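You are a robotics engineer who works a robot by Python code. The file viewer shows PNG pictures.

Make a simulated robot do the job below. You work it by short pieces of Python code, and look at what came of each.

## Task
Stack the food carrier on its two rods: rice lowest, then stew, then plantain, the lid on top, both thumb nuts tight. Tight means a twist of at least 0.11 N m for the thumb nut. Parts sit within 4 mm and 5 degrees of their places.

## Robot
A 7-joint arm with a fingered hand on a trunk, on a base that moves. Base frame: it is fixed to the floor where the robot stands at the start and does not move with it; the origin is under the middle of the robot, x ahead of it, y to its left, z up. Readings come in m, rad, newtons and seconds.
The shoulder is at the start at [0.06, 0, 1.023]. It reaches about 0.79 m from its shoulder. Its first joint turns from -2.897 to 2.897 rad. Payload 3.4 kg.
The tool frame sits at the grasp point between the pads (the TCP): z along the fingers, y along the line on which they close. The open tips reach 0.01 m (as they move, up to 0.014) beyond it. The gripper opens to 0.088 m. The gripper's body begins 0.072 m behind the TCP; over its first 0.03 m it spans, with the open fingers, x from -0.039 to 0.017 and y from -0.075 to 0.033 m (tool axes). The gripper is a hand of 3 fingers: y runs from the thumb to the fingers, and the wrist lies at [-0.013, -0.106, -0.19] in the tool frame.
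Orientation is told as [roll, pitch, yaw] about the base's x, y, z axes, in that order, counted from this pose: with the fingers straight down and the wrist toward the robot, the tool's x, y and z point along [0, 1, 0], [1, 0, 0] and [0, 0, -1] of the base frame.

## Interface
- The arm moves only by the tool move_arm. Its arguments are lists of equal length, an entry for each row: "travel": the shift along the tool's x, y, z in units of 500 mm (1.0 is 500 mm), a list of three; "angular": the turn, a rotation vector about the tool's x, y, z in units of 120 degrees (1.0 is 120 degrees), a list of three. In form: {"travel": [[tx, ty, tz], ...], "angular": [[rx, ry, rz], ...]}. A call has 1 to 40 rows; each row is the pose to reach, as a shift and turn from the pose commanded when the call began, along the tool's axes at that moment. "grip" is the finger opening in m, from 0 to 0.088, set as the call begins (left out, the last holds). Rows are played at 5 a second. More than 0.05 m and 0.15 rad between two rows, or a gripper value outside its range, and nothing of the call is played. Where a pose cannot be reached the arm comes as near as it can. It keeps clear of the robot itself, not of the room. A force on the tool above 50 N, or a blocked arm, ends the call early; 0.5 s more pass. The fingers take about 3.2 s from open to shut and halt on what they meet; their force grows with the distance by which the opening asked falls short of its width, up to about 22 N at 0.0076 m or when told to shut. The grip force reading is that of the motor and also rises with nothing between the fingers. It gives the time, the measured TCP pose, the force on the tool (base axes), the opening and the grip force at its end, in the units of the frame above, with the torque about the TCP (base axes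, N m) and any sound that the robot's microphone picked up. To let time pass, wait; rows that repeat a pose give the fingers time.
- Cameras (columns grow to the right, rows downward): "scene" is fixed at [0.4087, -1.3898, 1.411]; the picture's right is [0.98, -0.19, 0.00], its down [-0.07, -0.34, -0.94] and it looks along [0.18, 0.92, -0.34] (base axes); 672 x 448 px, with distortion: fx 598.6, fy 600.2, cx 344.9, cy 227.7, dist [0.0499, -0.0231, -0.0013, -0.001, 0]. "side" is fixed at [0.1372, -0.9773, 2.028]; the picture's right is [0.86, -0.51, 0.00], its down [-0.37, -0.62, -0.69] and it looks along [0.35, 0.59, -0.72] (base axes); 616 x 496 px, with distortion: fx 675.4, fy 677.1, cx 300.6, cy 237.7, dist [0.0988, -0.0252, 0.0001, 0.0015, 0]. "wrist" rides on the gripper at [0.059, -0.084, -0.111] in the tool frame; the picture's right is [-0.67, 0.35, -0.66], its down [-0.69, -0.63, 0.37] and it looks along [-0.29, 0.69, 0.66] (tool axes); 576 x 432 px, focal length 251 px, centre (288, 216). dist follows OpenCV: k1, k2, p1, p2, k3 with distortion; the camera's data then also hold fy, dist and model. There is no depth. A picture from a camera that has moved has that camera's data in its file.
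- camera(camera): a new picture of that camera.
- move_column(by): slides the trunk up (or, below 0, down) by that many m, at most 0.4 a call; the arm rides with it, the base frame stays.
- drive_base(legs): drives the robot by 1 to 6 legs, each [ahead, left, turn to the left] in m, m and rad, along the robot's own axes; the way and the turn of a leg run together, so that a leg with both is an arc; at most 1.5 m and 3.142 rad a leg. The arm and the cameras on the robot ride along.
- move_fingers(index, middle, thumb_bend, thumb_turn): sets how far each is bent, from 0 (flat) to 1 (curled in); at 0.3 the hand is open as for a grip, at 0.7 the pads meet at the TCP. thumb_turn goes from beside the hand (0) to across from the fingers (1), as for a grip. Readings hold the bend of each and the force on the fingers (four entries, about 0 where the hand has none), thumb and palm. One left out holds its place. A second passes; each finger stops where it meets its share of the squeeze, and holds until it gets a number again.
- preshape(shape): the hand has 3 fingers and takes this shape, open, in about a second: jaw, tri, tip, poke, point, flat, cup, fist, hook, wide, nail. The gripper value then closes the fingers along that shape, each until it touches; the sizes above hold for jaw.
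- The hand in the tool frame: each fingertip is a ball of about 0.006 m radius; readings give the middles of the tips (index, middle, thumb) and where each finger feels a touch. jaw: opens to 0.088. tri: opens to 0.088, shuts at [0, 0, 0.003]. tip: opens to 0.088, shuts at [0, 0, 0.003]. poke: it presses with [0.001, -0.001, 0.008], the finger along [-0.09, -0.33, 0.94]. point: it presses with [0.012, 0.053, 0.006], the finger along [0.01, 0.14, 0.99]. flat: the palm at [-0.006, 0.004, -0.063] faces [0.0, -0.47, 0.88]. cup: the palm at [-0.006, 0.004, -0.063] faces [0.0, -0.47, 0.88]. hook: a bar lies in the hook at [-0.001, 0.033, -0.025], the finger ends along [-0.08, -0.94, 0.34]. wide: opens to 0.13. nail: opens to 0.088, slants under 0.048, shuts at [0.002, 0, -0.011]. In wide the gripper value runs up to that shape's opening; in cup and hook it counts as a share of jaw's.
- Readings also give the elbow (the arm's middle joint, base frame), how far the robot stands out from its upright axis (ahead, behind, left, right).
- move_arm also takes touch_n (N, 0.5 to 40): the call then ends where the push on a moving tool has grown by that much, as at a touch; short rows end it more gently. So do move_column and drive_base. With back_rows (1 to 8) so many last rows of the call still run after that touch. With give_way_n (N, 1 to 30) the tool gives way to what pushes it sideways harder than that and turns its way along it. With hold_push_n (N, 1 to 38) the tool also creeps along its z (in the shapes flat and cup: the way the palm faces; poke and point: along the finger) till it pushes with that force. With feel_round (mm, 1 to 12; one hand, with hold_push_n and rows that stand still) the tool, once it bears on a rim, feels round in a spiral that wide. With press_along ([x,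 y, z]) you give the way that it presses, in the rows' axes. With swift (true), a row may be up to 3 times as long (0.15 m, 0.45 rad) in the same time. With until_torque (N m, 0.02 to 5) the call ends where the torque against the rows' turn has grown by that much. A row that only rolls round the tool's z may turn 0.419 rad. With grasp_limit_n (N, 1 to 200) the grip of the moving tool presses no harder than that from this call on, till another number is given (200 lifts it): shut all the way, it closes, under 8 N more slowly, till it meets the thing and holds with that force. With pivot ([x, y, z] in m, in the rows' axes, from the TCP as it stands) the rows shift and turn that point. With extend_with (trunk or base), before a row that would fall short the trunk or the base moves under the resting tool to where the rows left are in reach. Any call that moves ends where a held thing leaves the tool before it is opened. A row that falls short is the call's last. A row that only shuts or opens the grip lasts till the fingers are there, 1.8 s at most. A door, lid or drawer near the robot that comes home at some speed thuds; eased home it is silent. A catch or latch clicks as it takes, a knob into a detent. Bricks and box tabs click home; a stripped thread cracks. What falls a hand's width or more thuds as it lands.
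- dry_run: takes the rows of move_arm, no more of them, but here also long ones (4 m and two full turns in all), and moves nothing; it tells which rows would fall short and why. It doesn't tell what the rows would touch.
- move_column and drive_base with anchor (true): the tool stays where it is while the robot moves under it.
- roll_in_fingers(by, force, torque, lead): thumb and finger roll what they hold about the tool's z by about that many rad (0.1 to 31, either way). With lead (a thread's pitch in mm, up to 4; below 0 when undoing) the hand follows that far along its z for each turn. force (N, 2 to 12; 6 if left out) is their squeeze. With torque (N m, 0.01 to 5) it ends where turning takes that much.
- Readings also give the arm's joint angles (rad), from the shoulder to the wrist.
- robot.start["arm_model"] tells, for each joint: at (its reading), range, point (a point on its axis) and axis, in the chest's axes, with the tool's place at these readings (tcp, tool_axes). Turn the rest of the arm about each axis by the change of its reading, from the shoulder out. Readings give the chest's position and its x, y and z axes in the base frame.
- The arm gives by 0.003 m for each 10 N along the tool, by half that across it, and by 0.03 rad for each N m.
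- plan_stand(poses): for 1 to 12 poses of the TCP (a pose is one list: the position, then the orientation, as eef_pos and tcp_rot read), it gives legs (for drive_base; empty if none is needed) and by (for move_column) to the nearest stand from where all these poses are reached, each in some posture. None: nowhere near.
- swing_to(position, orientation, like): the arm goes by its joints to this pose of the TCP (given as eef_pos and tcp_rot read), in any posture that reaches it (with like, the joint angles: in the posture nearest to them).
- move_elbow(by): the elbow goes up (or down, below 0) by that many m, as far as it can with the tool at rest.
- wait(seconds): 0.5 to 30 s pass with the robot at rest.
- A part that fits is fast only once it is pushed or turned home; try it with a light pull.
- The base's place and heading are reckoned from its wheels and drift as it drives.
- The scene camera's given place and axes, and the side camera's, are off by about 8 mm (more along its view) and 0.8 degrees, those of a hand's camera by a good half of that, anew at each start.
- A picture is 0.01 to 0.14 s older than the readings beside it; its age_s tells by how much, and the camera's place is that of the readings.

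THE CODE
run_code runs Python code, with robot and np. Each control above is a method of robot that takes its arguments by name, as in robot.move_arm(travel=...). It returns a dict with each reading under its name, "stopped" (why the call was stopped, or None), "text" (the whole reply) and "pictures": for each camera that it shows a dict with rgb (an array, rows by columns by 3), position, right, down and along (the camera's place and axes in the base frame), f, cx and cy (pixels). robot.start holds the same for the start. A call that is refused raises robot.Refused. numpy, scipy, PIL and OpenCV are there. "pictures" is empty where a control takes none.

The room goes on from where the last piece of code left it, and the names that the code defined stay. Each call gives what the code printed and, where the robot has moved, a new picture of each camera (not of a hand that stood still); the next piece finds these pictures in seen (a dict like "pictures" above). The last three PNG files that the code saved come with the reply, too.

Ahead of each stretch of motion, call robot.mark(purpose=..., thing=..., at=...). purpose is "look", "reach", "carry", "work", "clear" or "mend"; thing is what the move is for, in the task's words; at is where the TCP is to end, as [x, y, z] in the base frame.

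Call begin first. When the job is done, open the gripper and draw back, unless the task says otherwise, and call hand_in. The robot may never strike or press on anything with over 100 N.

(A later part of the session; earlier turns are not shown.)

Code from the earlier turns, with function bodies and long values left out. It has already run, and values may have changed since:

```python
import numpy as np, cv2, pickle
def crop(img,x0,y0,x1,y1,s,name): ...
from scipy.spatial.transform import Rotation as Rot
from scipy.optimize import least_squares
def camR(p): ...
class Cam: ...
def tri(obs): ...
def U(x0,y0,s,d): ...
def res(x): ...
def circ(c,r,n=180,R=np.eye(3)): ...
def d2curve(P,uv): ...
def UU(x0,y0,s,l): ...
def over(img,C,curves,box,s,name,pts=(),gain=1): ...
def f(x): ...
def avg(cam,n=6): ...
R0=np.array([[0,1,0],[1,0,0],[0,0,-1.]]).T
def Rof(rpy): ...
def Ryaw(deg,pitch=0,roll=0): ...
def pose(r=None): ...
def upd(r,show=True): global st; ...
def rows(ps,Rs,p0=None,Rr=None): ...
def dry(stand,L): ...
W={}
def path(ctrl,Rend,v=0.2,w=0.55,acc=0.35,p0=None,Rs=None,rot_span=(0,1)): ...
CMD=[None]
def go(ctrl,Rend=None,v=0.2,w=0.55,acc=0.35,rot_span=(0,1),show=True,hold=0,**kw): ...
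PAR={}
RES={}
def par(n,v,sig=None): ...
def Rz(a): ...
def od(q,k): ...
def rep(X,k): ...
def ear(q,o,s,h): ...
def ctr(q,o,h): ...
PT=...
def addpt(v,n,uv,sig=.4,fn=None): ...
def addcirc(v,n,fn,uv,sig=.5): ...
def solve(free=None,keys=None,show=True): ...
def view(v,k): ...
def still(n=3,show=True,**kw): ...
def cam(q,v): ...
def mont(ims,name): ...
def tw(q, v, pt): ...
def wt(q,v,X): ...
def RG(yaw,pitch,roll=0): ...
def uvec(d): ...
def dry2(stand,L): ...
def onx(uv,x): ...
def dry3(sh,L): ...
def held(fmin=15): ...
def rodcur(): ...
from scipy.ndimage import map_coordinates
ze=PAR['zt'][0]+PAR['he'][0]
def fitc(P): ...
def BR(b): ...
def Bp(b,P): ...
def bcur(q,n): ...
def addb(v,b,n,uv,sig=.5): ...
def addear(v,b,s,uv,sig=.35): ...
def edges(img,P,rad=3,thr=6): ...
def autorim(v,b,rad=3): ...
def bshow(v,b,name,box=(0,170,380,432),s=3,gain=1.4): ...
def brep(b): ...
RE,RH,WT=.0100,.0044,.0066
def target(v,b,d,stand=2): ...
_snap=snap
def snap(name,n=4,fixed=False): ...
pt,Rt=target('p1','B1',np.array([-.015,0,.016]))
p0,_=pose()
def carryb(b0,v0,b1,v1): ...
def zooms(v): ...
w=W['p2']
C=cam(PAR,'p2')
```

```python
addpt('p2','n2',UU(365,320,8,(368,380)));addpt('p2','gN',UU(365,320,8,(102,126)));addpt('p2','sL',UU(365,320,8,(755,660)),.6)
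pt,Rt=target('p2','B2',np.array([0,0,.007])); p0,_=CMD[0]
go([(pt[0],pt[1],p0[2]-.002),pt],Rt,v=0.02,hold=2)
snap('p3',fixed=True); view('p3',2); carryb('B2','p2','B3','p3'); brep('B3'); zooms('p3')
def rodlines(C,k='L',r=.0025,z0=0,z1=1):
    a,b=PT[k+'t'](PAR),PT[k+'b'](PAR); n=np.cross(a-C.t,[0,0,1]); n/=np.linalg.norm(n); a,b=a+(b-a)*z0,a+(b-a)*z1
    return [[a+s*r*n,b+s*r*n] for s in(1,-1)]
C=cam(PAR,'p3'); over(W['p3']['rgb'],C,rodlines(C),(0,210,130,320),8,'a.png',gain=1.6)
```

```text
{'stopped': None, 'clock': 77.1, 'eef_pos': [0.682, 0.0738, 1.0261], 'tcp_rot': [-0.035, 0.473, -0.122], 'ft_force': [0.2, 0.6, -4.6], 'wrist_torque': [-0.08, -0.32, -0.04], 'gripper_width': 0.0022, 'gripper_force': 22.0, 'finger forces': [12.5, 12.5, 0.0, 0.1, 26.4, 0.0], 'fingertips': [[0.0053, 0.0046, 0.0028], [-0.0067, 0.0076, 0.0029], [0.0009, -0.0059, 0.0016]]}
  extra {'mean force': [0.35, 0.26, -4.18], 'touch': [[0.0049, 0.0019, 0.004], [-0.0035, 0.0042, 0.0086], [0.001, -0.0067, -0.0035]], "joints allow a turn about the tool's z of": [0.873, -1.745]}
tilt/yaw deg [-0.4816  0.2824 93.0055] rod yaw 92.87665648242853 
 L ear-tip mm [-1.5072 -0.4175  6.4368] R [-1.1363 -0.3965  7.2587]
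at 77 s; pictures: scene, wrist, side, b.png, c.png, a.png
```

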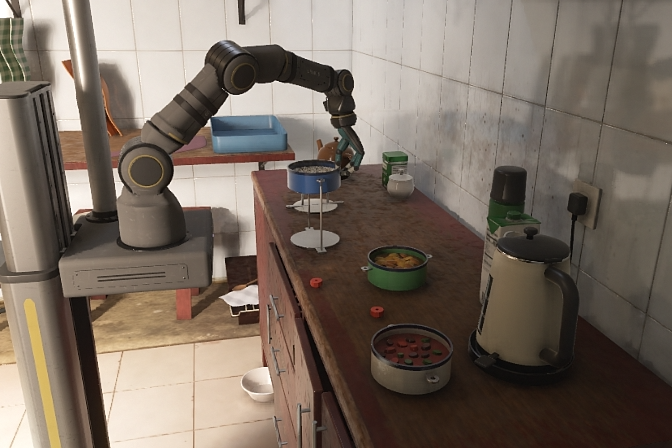

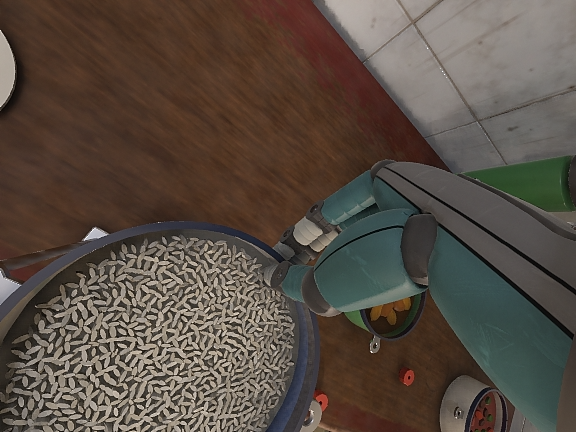

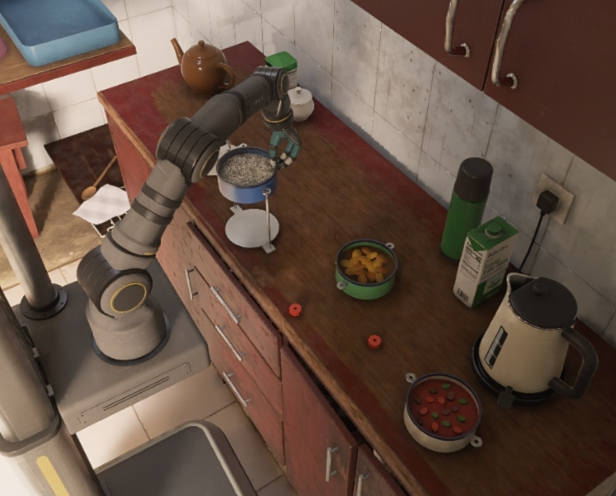

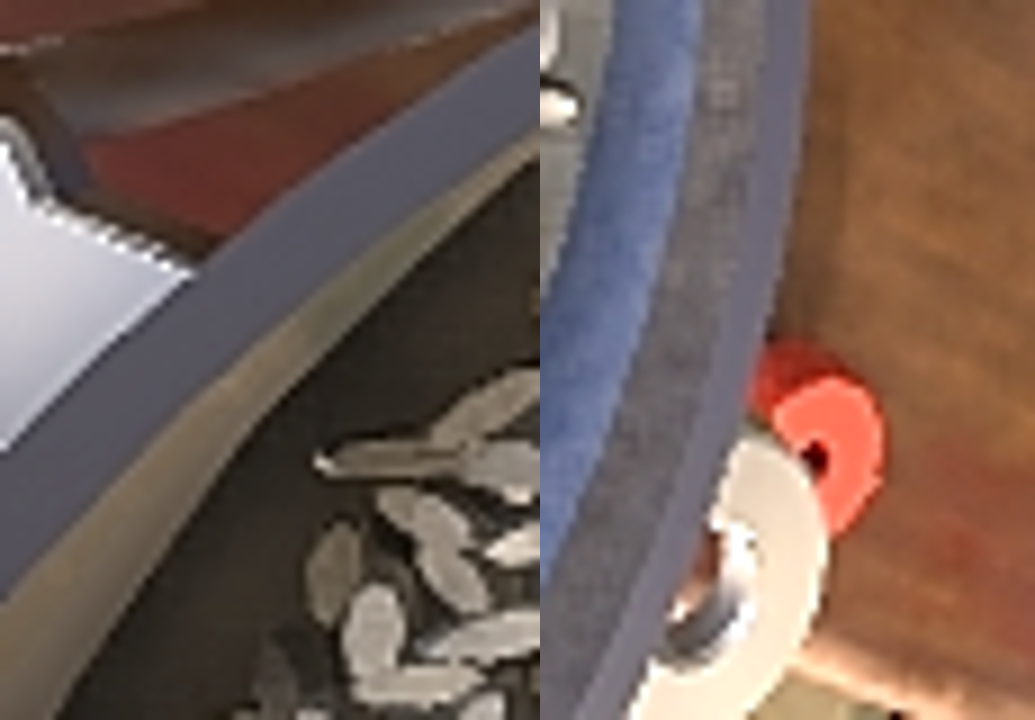

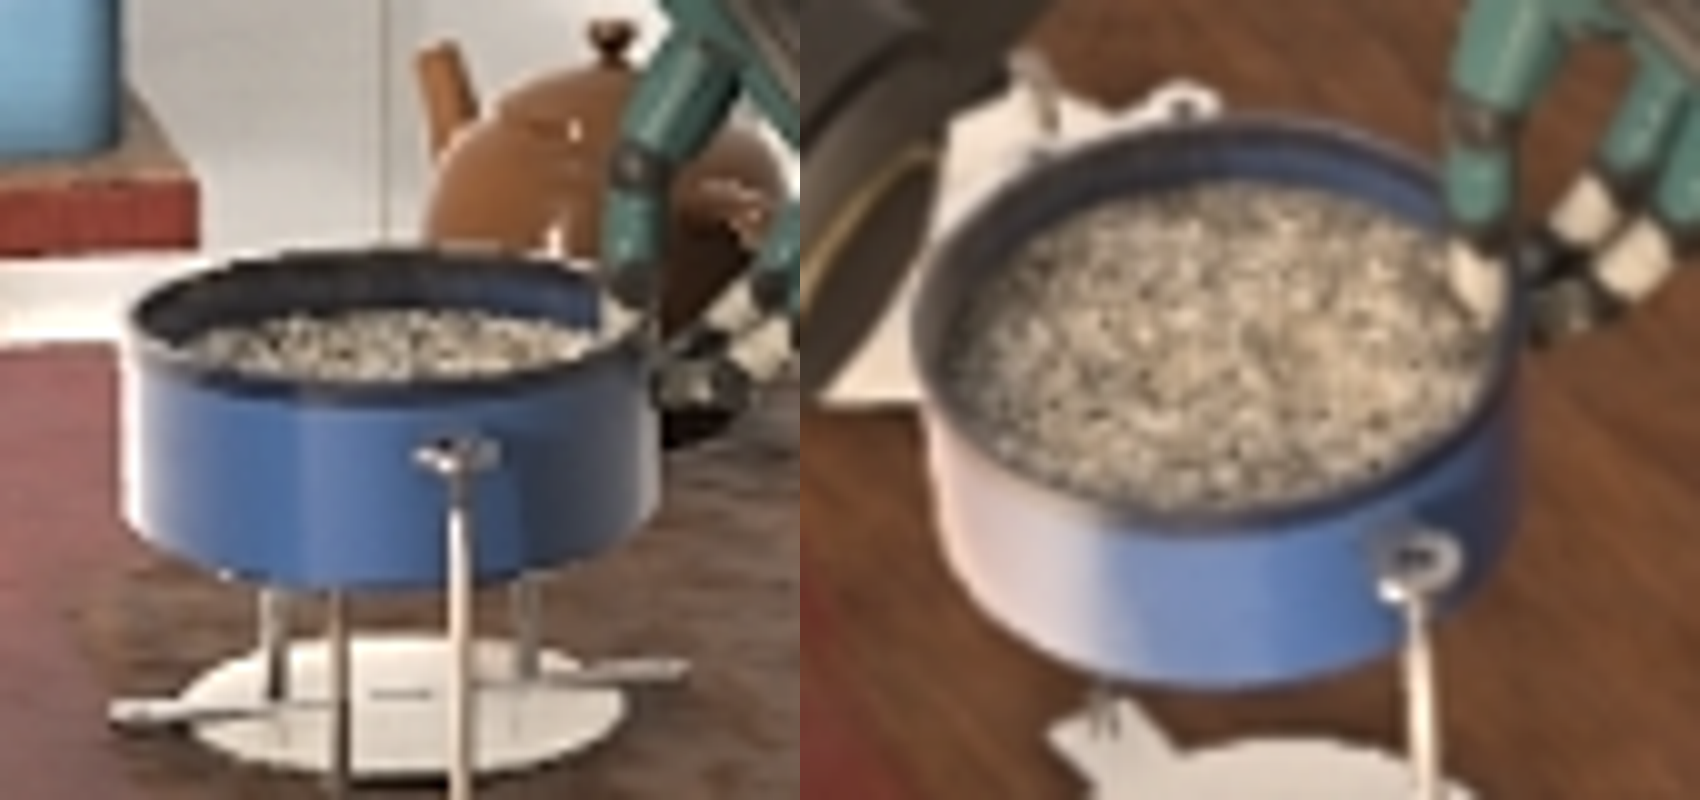

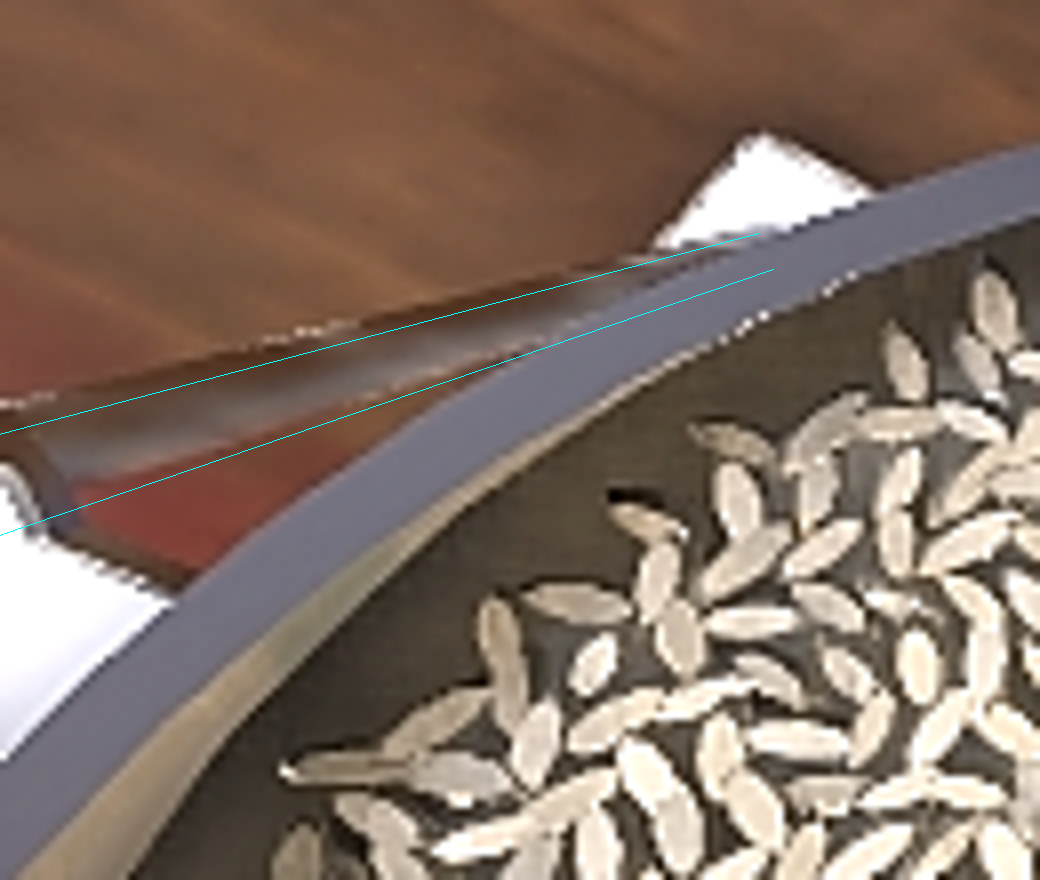

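```python
def addrod(v,k,uv,side,sig=.5,r=.0025):
    def f(q,C,uv=np.array(uv,float)):
        a,b=PT[k+'t'](q),PT[k+'b'](q); n=np.cross(a-C.t,[0,0,1]); n/=np.linalg.norm(n)
        return d2curve(C.proj(np.array([a+side*r*n,b+side*r*n])),uv)/sig
    RES[v,'rod%s%d'%(k,side)]=(v,f)
def track(v0,v1,polys,N=40):
    C0,C1=cam(PAR,v0),cam(PAR,v1); z=PAR['zt'][0]
    g=np.array([[50,50],[300,80],[300,300],[50,300.]]); Hm=cv2.getPerspectiveTransform((C0.proj(C1.onz(g,z))-.5).astype('f'),(g-.5).astype('f'))
    def prep(im):
        a=im.astype('f').mean(2); b=cv2.GaussianBlur(a,(0,0),6); return np.clip(128+600*(cv2.GaussianBlur(a,(0,0),.8)-b)/(b+10),0,255).astype(np.uint8)
    A=prep(cv2.warpPerspective(W[v0]['rgb'],Hm,(576,432),flags=cv2.INTER_CUBIC)); B=prep(W[v1]['rgb'])
    m=np.zeros((432,576),np.uint8); [cv2.fillPoly(m,[np.array(p,np.int32)],255) for p in polys]
    p=cv2.goodFeaturesToTrack(B,N,.01,20,mask=m); q,s,e=cv2.calcOpticalFlowPyrLK(B,A,p,None,winSize=(31,31),maxLevel=1)
    p=p[:,0];q=q[:,0]; d=q-p; ok=(s[:,0]>0)&(np.linalg.norm(d-np.median(d,0),axis=1)<1.5)
    u1=p[ok]+.5; u0=cv2.perspectiveTransform(q[ok][None],np.linalg.inv(Hm))[0]+.5; print('tracked',ok.sum(),np.median(d,0),d[ok].std(0))
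    RES[v1,'trk'+v0]=(v1,lambda q,C:(C.proj(cam(q,v0).onz(u0.astype(float),q['zt'][0]))-u1).ravel()/.5)
track('p2','p3',[[(45,20),(220,20),(380,140),(280,190),(40,200)]]); track('p1','p2',[[(65,20),(220,20),(380,140),(280,185),(50,185)]])
addrod('p3','L',UU(0,210,8,[(40,398),(320,330),(620,260)]),1);addrod('p3','L',UU(0,210,8,[(90,482),(250,428),(420,372)]),-1)
C=cam(PAR,'p3'); print([RES['p3',k][1](PAR,C) for k in('rodL1','rodL-1')])
if np.abs(RES['p3','rodL1'][1](PAR,C)).max()>12:
    addrod('p3','L',UU(0,210,8,[(40,398),(320,330),(620,260)]),-1);addrod('p3','L',UU(0,210,8,[(90,482),(250,428),(420,372)]),1); print('swapped')
addpt('p3','n1',UU(290,352,9,(273,460)))
addb('p3','B3','tabFL',UU(0,255,9,[(60,213),(125,243),(188,271)]))
addb('p3','B3','earR',UU(290,352,9,[(215,438),(268,472),(290,550),(275,625),(228,700)]))
addb('p3','B3','holeR',UU(290,352,9,[(188,520),(222,570),(195,640),(145,669)]),.7)
addear('scene','B3',-1,UU(275,135,10,(455,451)));addear('side','B3',-1,UU(205,135,10,(617,562)))
addb('scene','B3','bot',UU(275,135,10,[(200,562),(380,592),(570,571)]),.6);addb('side','B3','bot',UU(205,135,10,[(210,628),(420,690),(580,662)]),.6)
addb('scene','B3','Ro',UU(275,135,10,[(200,272),(400,247),(540,257)]),.6)
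autorim('p3','B3')
solve(show=['wrist','od2','rod','a','hr','zt','B3']); brep('B3')
```

```text
tracked 39 [0.4371 1.3563] [0.4325 0.2565]
tracked 40 [-0.3611 -0.2129] [0.4012 0.2422]
[array([-6.0741, -4.6063, -2.3431]), array([-5.179 , -5.0008, -4.4863])]
cost 141.9 n 739 bad {('r1', 'Ri'): [0.6, -0.4, -0.1, 1.7, -3.1, -0.5, 0.2], ('r7', 'bot'): [-0.5, -0.0, 1.1, 3.4, -0.5], ('r5', 'Ro'): [-0.6, 0.4, 0.8, -0.9, -3.2, 0.3, -0.3, -0.4, -0.1, 0.0, 1.0], ('p1', 'B1Ro'): [-0.5, 3.9, -0.5, 0.0, -0.3, -0.2, -0.3, -0.4, -0.2, -0.6, -0.1, 0.7, 0.0, 0.1, 0.2, -0.6, -0.1, 0.1, 0.1, 0.2, 1.1, -0.2, -0.4, -0.3, -0.3, -0.4, -0.3], ('side', 'B2Ro'): [-0.3, -0.3, -3.3], ('p2', 'B2Ro'): [-0.6, 2.0, -0.3, 1.5, 4.9, -0.1, -0.1, 0.1, 0.0, -0.2, -0.2, -0.2, 0.2, -0.2, -0.2, -0.4, 1.5, 0.6, 0.0, -0.1, -0.1, 0.1, -0.3, -0.0, -0.4, -0.4], ('p3', 'B3Ro'): [0.4, 4.2, -0.4, 0.1, -0.1, -0.1, -0.1, -0.1, -0.3, 0.1, -0.0, -0.0, 0.4, -0.0, -0.4, -0.2, -0.4, 2.0, -0.2, 1.0, -0.2, 0.2, -0.1, 0.2, -0.4, -0.2]}
wrist [-0.0013  0.0011  0.0085  0.0031  0.0004 -0.0031] +- [0.0006 0.0006 0.0009 0.0018 0.0015 0.0018]
od2 [-0.0002  0.0012  0.0017] +- [0.0014 0.0014 0.0024]
rod [0.6166 0.0925 1.622 ] +- [0.0012 0.0011 0.0038]
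a [0.0834] +- [0.0003]
hr [0.185] +- [0.0007]
zt [0.834] +- [0.0011]
B3 [ 0.615   0.0909  1.0247 -0.0052  0.0043  1.6277] +- [0.0012 0.0011 0.001  0.0124 0.0054 0.0034]
tilt/yaw deg [-0.2989  0.2454 93.2598] rod yaw 92.93500845662308 
 L ear-tip mm [-2.151  -1.6734  5.3657] R [-1.2087 -1.6209  6.0803]
at 77 s; pictures: none, as the robot has not moved
```

```python
POLY=[[(45,20),(220,20),(380,140),(280,190),(40,200)]]
def follow(v0,b0,v1,b1,stand=2,poly=None):
    snap(v1,fixed=True); view(v1,stand); track(v0,v1,poly or POLY); solve(free=['e_'+v1],keys=[(v1,'trk'+v0)],show=False); carryb(b0,v0,b1,v1); brep(b1)
    return PAR[b1][:3]-ctr(PAR,'rod','hr')
pt,Rt=target('p3','B3',np.array([0,0,.0055]))
go([pt],Rt,v=0.01,hold=1)
e=follow('p3','B3','p4','B4')
if np.linalg.norm(e[:2])<0.0012:
    p,R=CMD[0]
    go([p+[-e[0]*.5,-e[1]*.5,-0.002],p+[-e[0]*.5,-e[1]*.5,-0.014]],v=0.008,touch_n=2.5,hold=3,show='all')
    follow('p4','B4','p5','B5'); zooms('p5'); bshow('p5','B5','a.png')
```

```text
{'stopped': None, 'clock': 78.1, 'eef_pos': [0.6853, 0.0742, 1.027], 'tcp_rot': [-0.036, 0.485, -0.13], 'ft_force': [1.0, 0.1, -4.7], 'wrist_torque': [-0.1, -0.31, 0.0], 'gripper_width': 0.0009, 'gripper_force': 21.6, 'finger forces': [14.4, 7.2, 0.0, 0.0, 22.3, 0.1], 'fingertips': [[0.0058, 0.0053, 0.003], [-0.01, 0.0057, 0.0031], [-0.0001, -0.0056, 0.0025]]}
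  extra {'touch': [[0.0066, 0.0016, 0.0039], [-0.0081, 0.0025, 0.0054], [0.0006, -0.0065, -0.0066]], "joints allow a turn about the tool's z of": [0.873, -1.745]}
tracked 40 [ 0.0945 -0.2095] [0.2435 0.1351]
cost 2.3 n 86 bad {}
tilt/yaw deg [ 0.2658  0.3022 92.8242] rod yaw 92.93500845662308 
 L ear-tip mm [ 1.5813 -0.6535  6.6974] R [ 1.2609 -0.6673  7.5772]
at 78 s; pictures: scene, wrist, side
```

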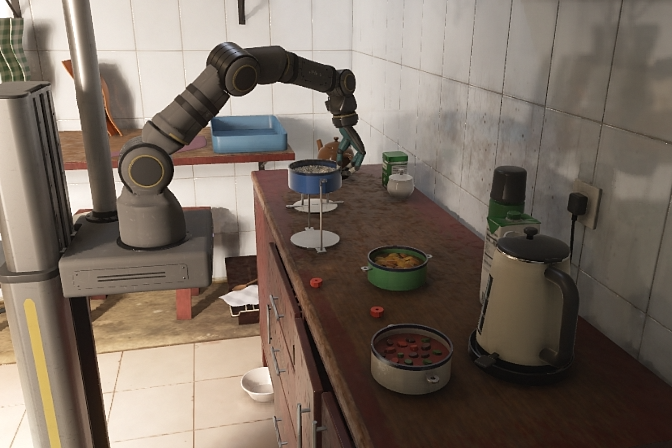

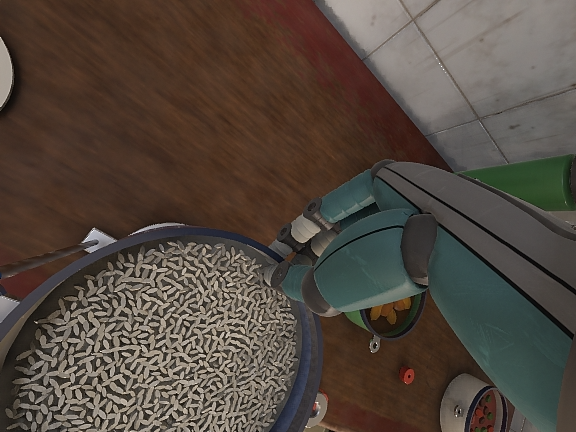

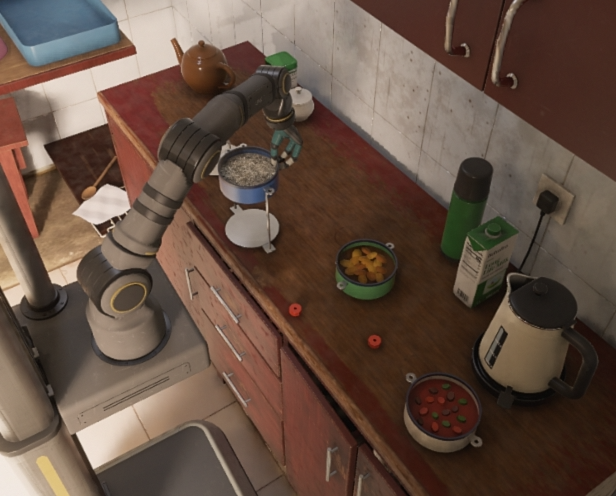

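```python
zooms('p4'); bshow('p4','B4','a.png')
```

```text
at 78 s; pictures: b.png, c.png, a.png
```

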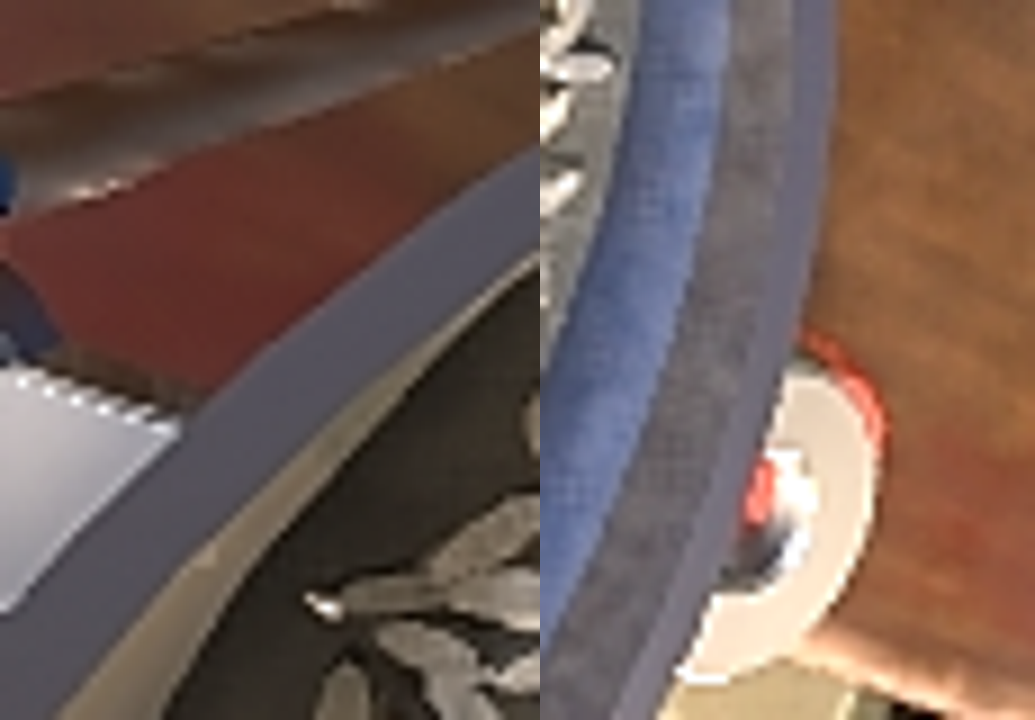

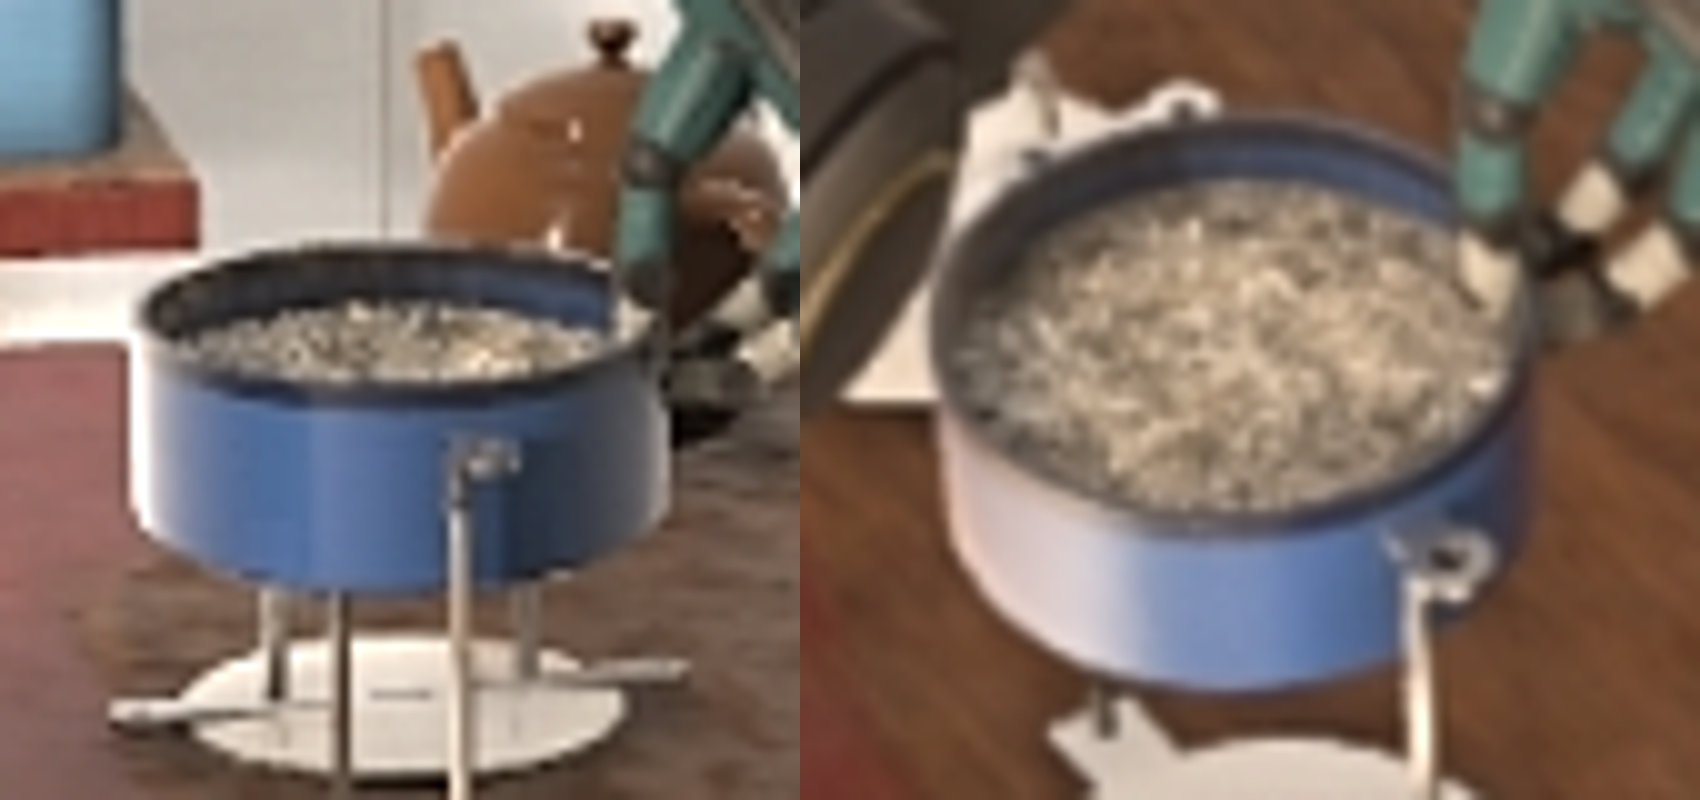

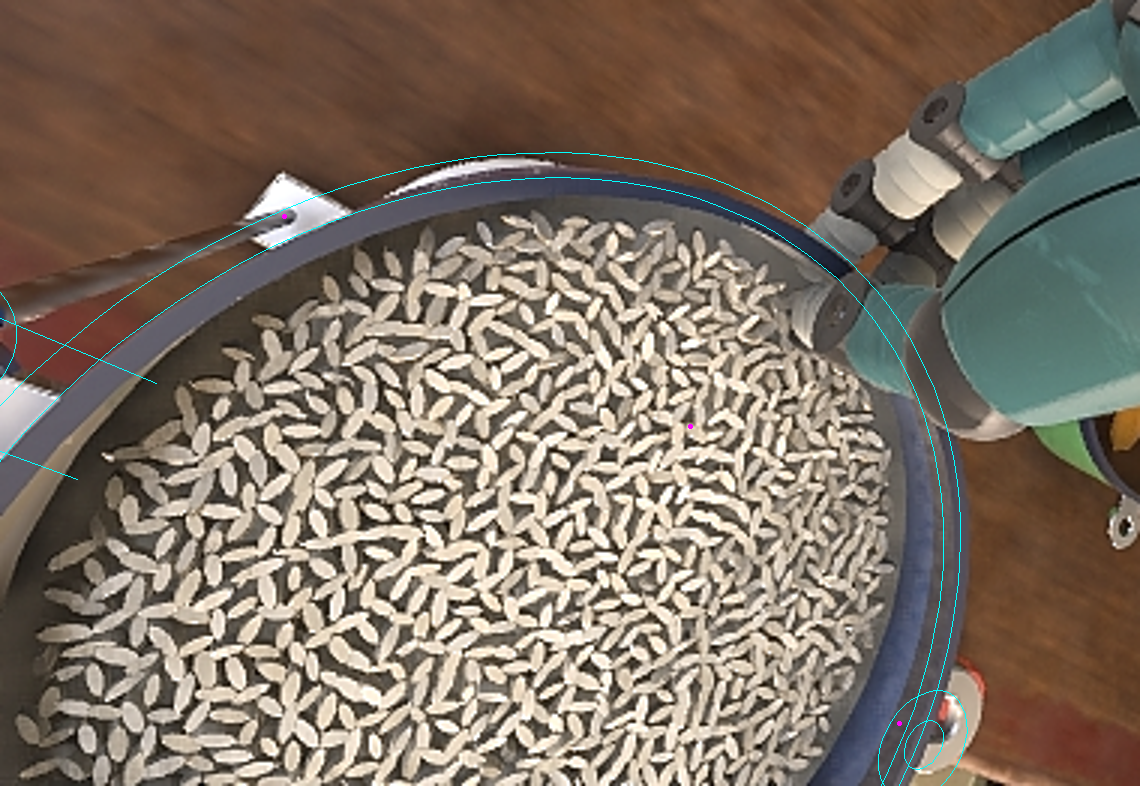

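```python
addrod('p4','L',UU(0,255,9,[(20,98),(180,52),(340,4)]),1);addrod('p4','L',UU(0,255,9,[(100,195),(300,122),(500,48)]),-1)
addpt('p4','Lb',UU(0,170,3,(286,217)))
addb('p4','B4','tabFL',UU(0,255,9,[(20,372),(100,404),(170,431)]))
addb('p4','B4','earR',UU(290,352,9,[(265,368),(318,400),(338,470),(320,560),(270,635),(165,683)]))
addb('p4','B4','holeR',UU(290,352,9,[(250,450),(274,500),(250,560),(200,594)]),.7)
addear('scene','B4',-1,UU(275,135,10,(482,456)),.5);addear('side','B4',-1,UU(205,135,10,(650,562)))
addb('scene','B4','bot',UU(275,135,10,[(210,568),(380,595),(570,574)]),.6);addb('side','B4','bot',UU(205,135,10,[(230,628),(440,691),(580,668)]),.6)
addb('p4','B4','Ro',UU(0,170,3,[(2,458),(62,396),(180,304),(355,212),(560,166),(964,445),(971,530),(953,665),(915,780)]),.7)
def kb(v,b): return [k for k in RES if k[0]==v or k[1].startswith(b)]
solve(free=['B4','e_p4'],keys=kb('p4','B4'),show=False); autorim('p4','B4'); solve(show=['rod']); brep('B4')
def trackb(v0,b0,v1,b1,zf=0.0):
    C0=cam(PAR,v0); B=PAR[b0]; m=np.zeros((432,576),np.uint8); cv2.fillPoly(m,[C0.proj(Bp(B,circ([0,0,zf],.055))).astype(np.int32)],255); m[:330,245:]=0; m[418:]=0; m[:,:14]=0
    g=lambda v:cv2.cvtColor(W[v]['rgb'],cv2.COLOR_RGB2GRAY)
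    p=cv2.goodFeaturesToTrack(g(v0),50,.02,18,mask=m); q,s,e=cv2.calcOpticalFlowPyrLK(g(v0),g(v1),p,None,winSize=(21,21),maxLevel=3); pb,_,_=cv2.calcOpticalFlowPyrLK(g(v1),g(v0),q,None,winSize=(21,21),maxLevel=3)
    ok=(s[:,0]>0)&(np.linalg.norm(pb-p,axis=2)[:,0]<.4); u0=p[ok,0].astype(float)+.5;u1=q[ok,0].astype(float)+.5
    d=C0.ray(u0)@BR(B); o=(C0.t-B[:3])@BR(B); P=o+d*((zf-o[2])/d[:,2])[:,None]; print('in hand px',ok.sum(),np.median(np.linalg.norm(u1-u0,axis=1)))
    RES[v1,b1+'trk']=(v1,lambda q,C:(C.proj(Bp(q[b1],P))-u1).ravel()/.5)
    solve(free=[b1],keys=[(v1,b1+'trk')],show=False)
def follow(v0,b0,v1,b1,stand=2,poly=None,zf=0.0):
    snap(v1,fixed=True); view(v1,stand); track(v0,v1,poly or POLY); solve(free=['e_'+v1],keys=[(v1,'trk'+v0)],show=False); carryb(b0,v0,b1,v1); trackb(v0,b0,v1,b1,zf); brep(b1)
    B=PAR[b1];a=PAR['a'][0]; return np.array([Bp(B,[a,0,0])-PT['Lt'](PAR),Bp(B,[-a,0,0])-PT['Rt'](PAR)])
pt,Rt=target('p4','B4',np.array([0,0,.007]))
go([pt],Rt,v=0.01,w=0.12,hold=1)
e=follow('p4','B4','p5','B5'); zooms('p5'); bshow('p5','B5','a.png')
```

```text
cost 20.7 n 126 bad {}
cost 158.0 n 883 bad {('r1', 'Ri'): [0.6, -0.4, -0.1, 1.8, -3.0, -0.6, 0.2], ('r7', 'bot'): [-0.5, -0.0, 1.1, 3.4, -0.5], ('r5', 'Ro'): [-0.6, 0.4, 0.8, -0.9, -3.3, 0.2, -0.3, -0.4, -0.1, -0.0, 0.9], ('p1', 'B1Ro'): [-0.5, 3.9, -0.5, 0.0, -0.3, -0.2, -0.3, -0.4, -0.2, -0.6, -0.1, 0.7, 0.0, 0.1, 0.2, -0.6, -0.1, 0.1, 0.1, 0.2, 1.1, -0.2, -0.4, -0.4, -0.3, -0.4, -0.3], ('side', 'B2Ro'): [-0.3, -0.3, -3.4], ('p2', 'B2Ro'): [-0.6, 2.0, -0.3, 1.5, 4.9, -0.1, -0.1, 0.1, 0.0, -0.2, -0.2, -0.2, 0.2, -0.2, -0.2, -0.3, 1.5, 0.6, 0.0, -0.1, -0.1, 0.1, -0.3, -0.0, -0.5, -0.4], ('p3', 'B3Ro'): [0.4, 4.2, -0.3, 0.1, -0.1, -0.1, -0.1, -0.1, -0.3, 0.1, -0.0, -0.0, 0.4, -0.0, -0.4, -0.2, -0.3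, 2.0, -0.2, 1.0, -0.2, 0.2, -0.2, 0.2, -0.5, -0.2]}
rod [0.6163 0.0926 1.6218] +- [0.0012 0.0011 0.0038]
tilt/yaw deg [-0.2566 -0.9175 96.3837] rod yaw 92.92099361189702 
 L ear-tip mm [-4.3194 -4.7981  7.9125] R [ 5.7213 -3.9594  5.2441]
{'stopped': None, 'clock': 79.5, 'eef_pos': [0.683, 0.0748, 1.0264], 'tcp_rot': [-0.052, 0.484, -0.199], 'ft_force': [0.0, -0.4, -5.0], 'wrist_torque': [-0.05, -0.31, -0.04], 'gripper_width': 0.0012, 'gripper_force': 22.1, 'finger forces': [14.3, 8.1, 0.0, 0.0, 23.8, 0.0], 'fingertips': [[0.0058, 0.0053, 0.003], [-0.0095, 0.0057, 0.0028], [-0.0001, -0.0056, 0.0025]]}
  extra {'touch': [[0.0056, 0.0025, 0.0044], [-0.007, 0.0028, 0.0075], [0.0011, -0.0062, -0.0058]], "joints allow a turn about the tool's z of": [0.873, -1.92]}
tracked 38 [0.2502 0.7176] [0.2312 0.2119]
cost 1.3 n 82 bad {}
in hand px 50 0.5191409399208895
cost 0.2 n 100 bad {}
tilt/yaw deg [ 0.1986 -0.43   92.673 ] rod yaw 92.92099361189702 
 L ear-tip mm [0.2743 0.5208 6.8085] R [-0.4486  0.4901  5.5579]
at 80 s; pictures: scene, wrist, side, b.png, c.png, a.png
```

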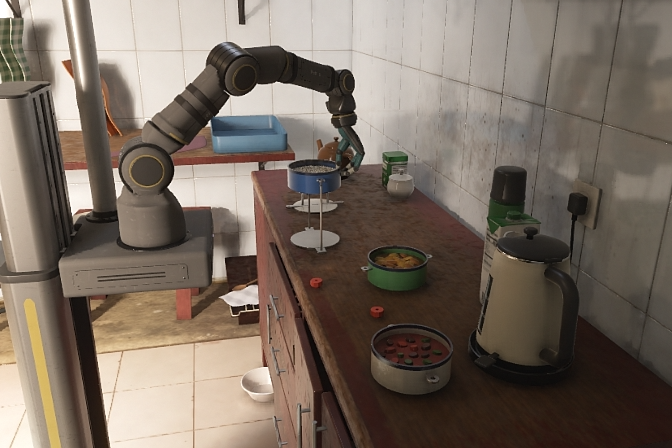

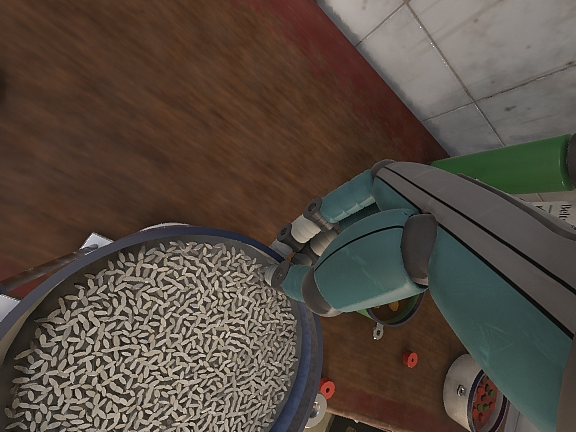

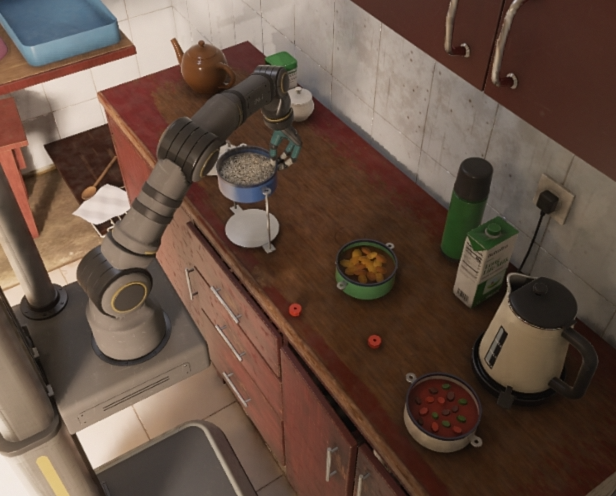

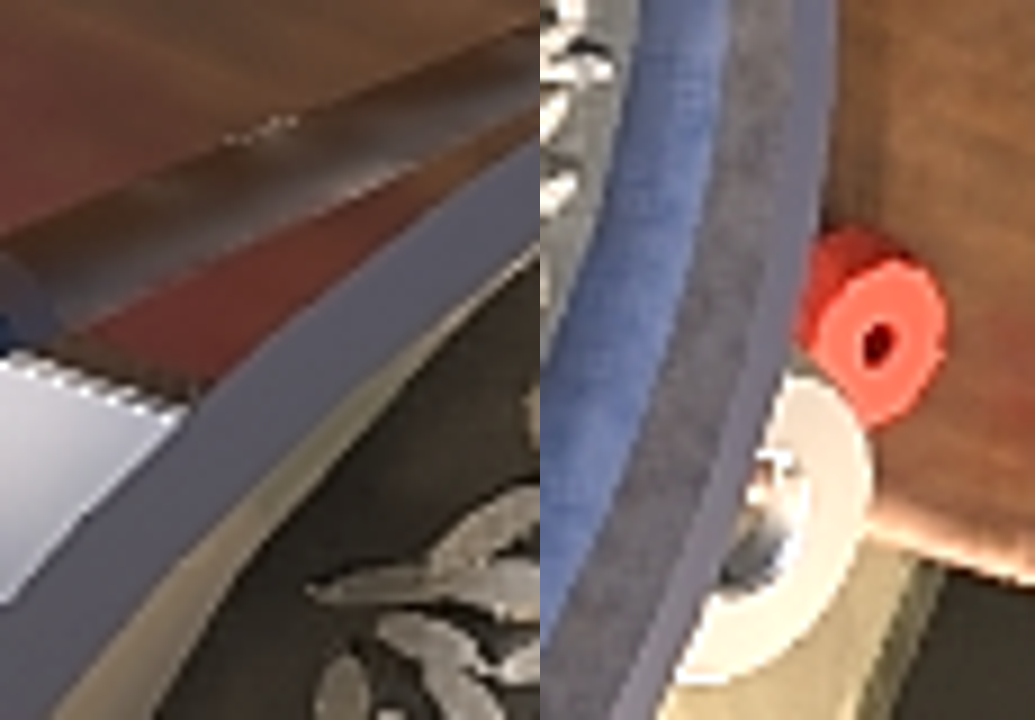

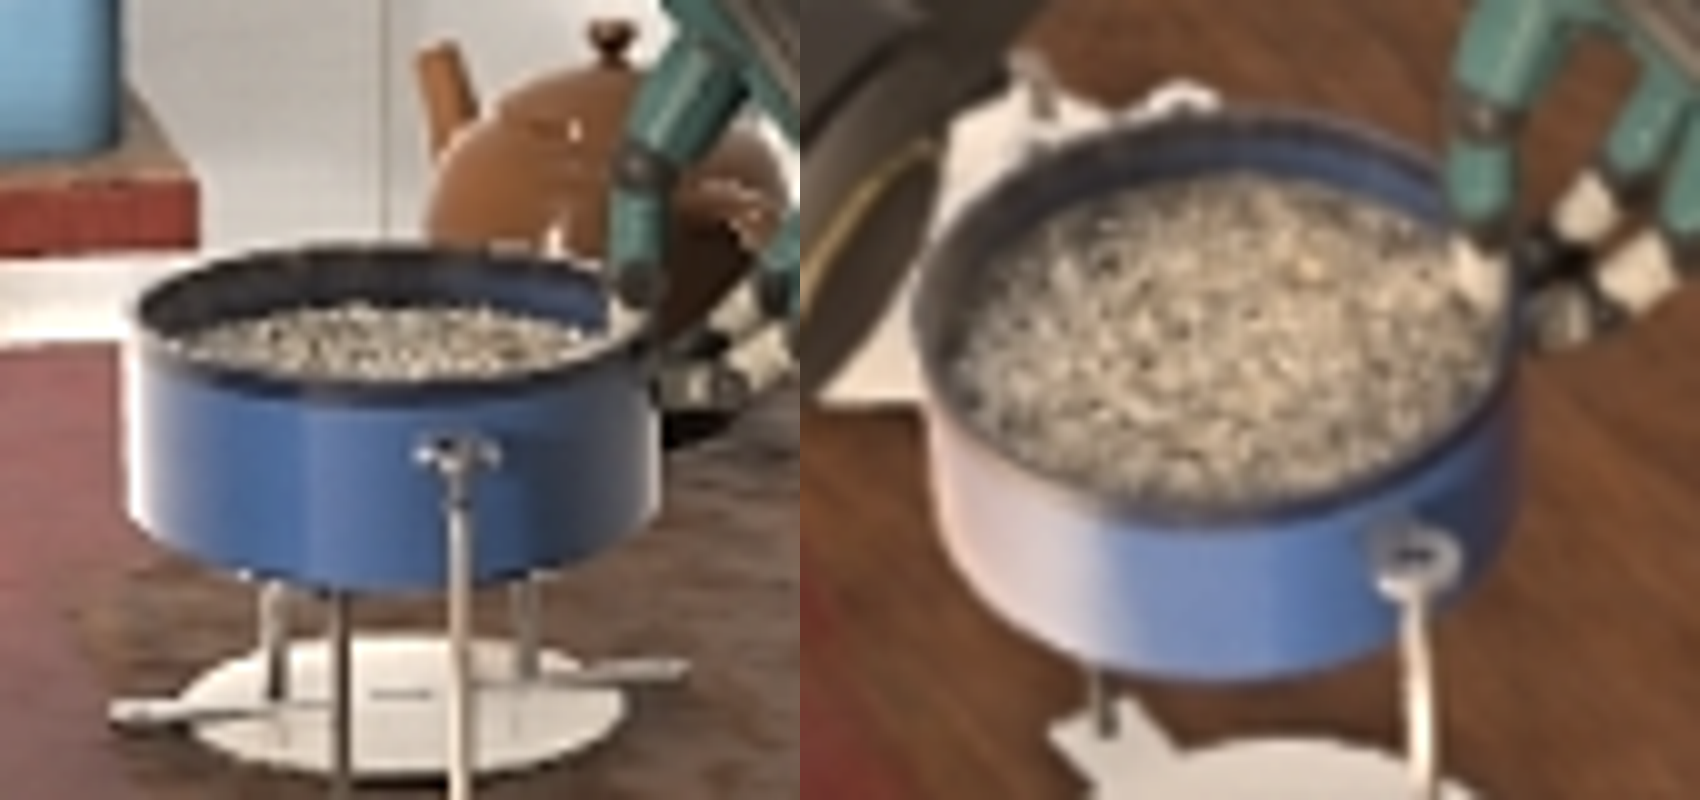

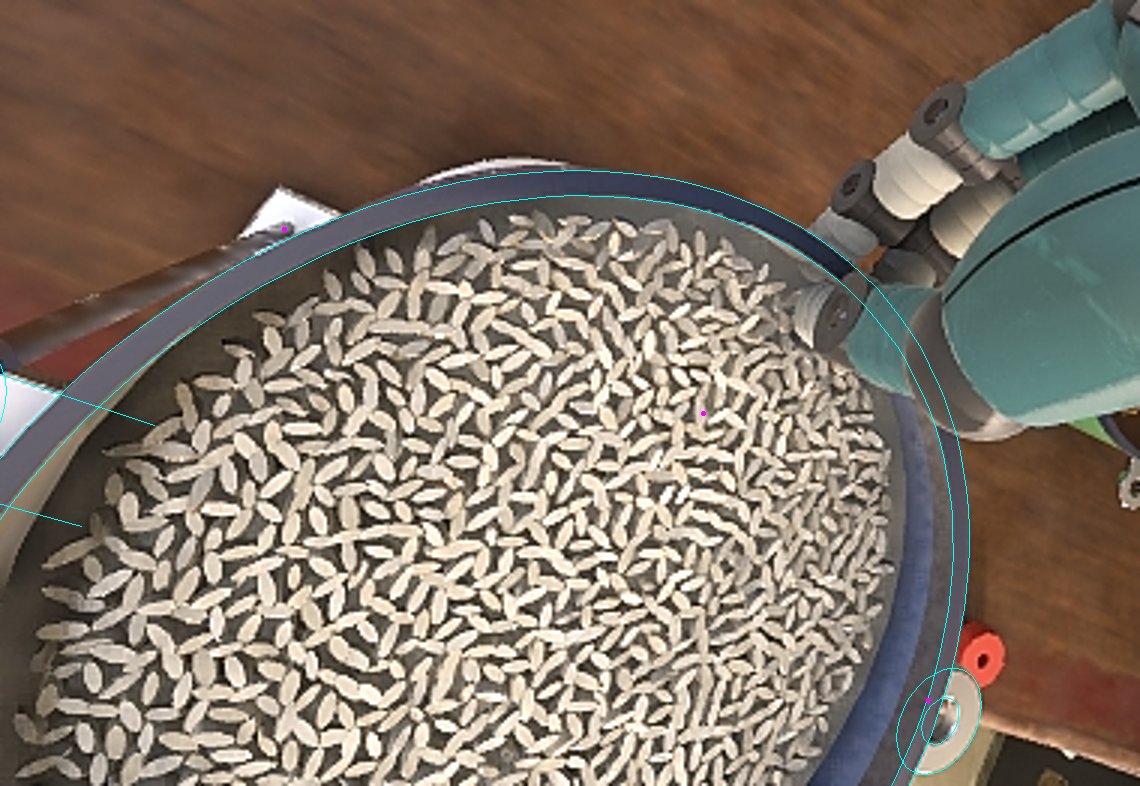

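```python
p,R=CMD[0]
go([p+[0.0003,-0.0003,-0.016]],v=0.012,touch_n=3,hold=2,show='all')
e=follow('p5','B5','p6','B6'); zooms('p6'); bshow('p6','B6','a.png')
```

```text
clock: 81.9
eef_pos: [0.6833, 0.0732, 1.0114]
tcp_rot: [-0.052, 0.484, -0.199]
ft_force: [0.0, 0.2, -3.7]
mean force: [0.79, -0.26, -4.49]
wrist_torque: [-0.1, -0.29, -0.01]
gripper_width: 0.0012
gripper_force: 22.4
shape: jaw
bend: [0.7, 0.7, 0.69, 1.0]
finger forces: [14.4, 8.0, 0.0, 0.0, 23.8, 0.0]
fingertips: [[0.0058, 0.0053, 0.003], [-0.0095, 0.0057, 0.0028], [-0.0001, -0.0056, 0.0025]]
touch: [[0.0061, 0.0023, 0.0043], [-0.007, 0.0027, 0.0074], [0.001, -0.0058, -0.0059]]
joint angles: [-0.138, 0.702, 0.513, 1.265, -0.501, 1.185, 0.876]
elbow: [0.4277, -0.1025, 1.2942]
joints allow a turn about the tool's z of: [0.873, -1.92]
trunk travel left (down, up): [-0.587, 0.003]
robot x, y, heading: [0.1811, -0.1484, -0.002]
stands out: [0.568, 0.26, 0.312, 0.272]
chest position: [0.1801, -0.1458, 1.113]
chest axes: [[1.0, -0.0011, -0.0003], [0.0011, 1.0, -0.001], [0.0003, 0.001, 1.0]]
tracked 40 [-0.5826 -0.4455] [0.2698 0.1694]
cost 2.5 n 86 bad {}
in hand px 50 0.03344482123961058
cost 0.1 n 100 bad {}
tilt/yaw deg [ 0.1126 -0.5315 92.57  ] rod yaw 92.92099361189702 
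 L ear-tip mm [ 0.467   0.1453 -7.9246] R [-0.5545  0.1035 -9.4705]
at 82 s; pictures: scene, wrist, side, b.png, c.png, a.png
```

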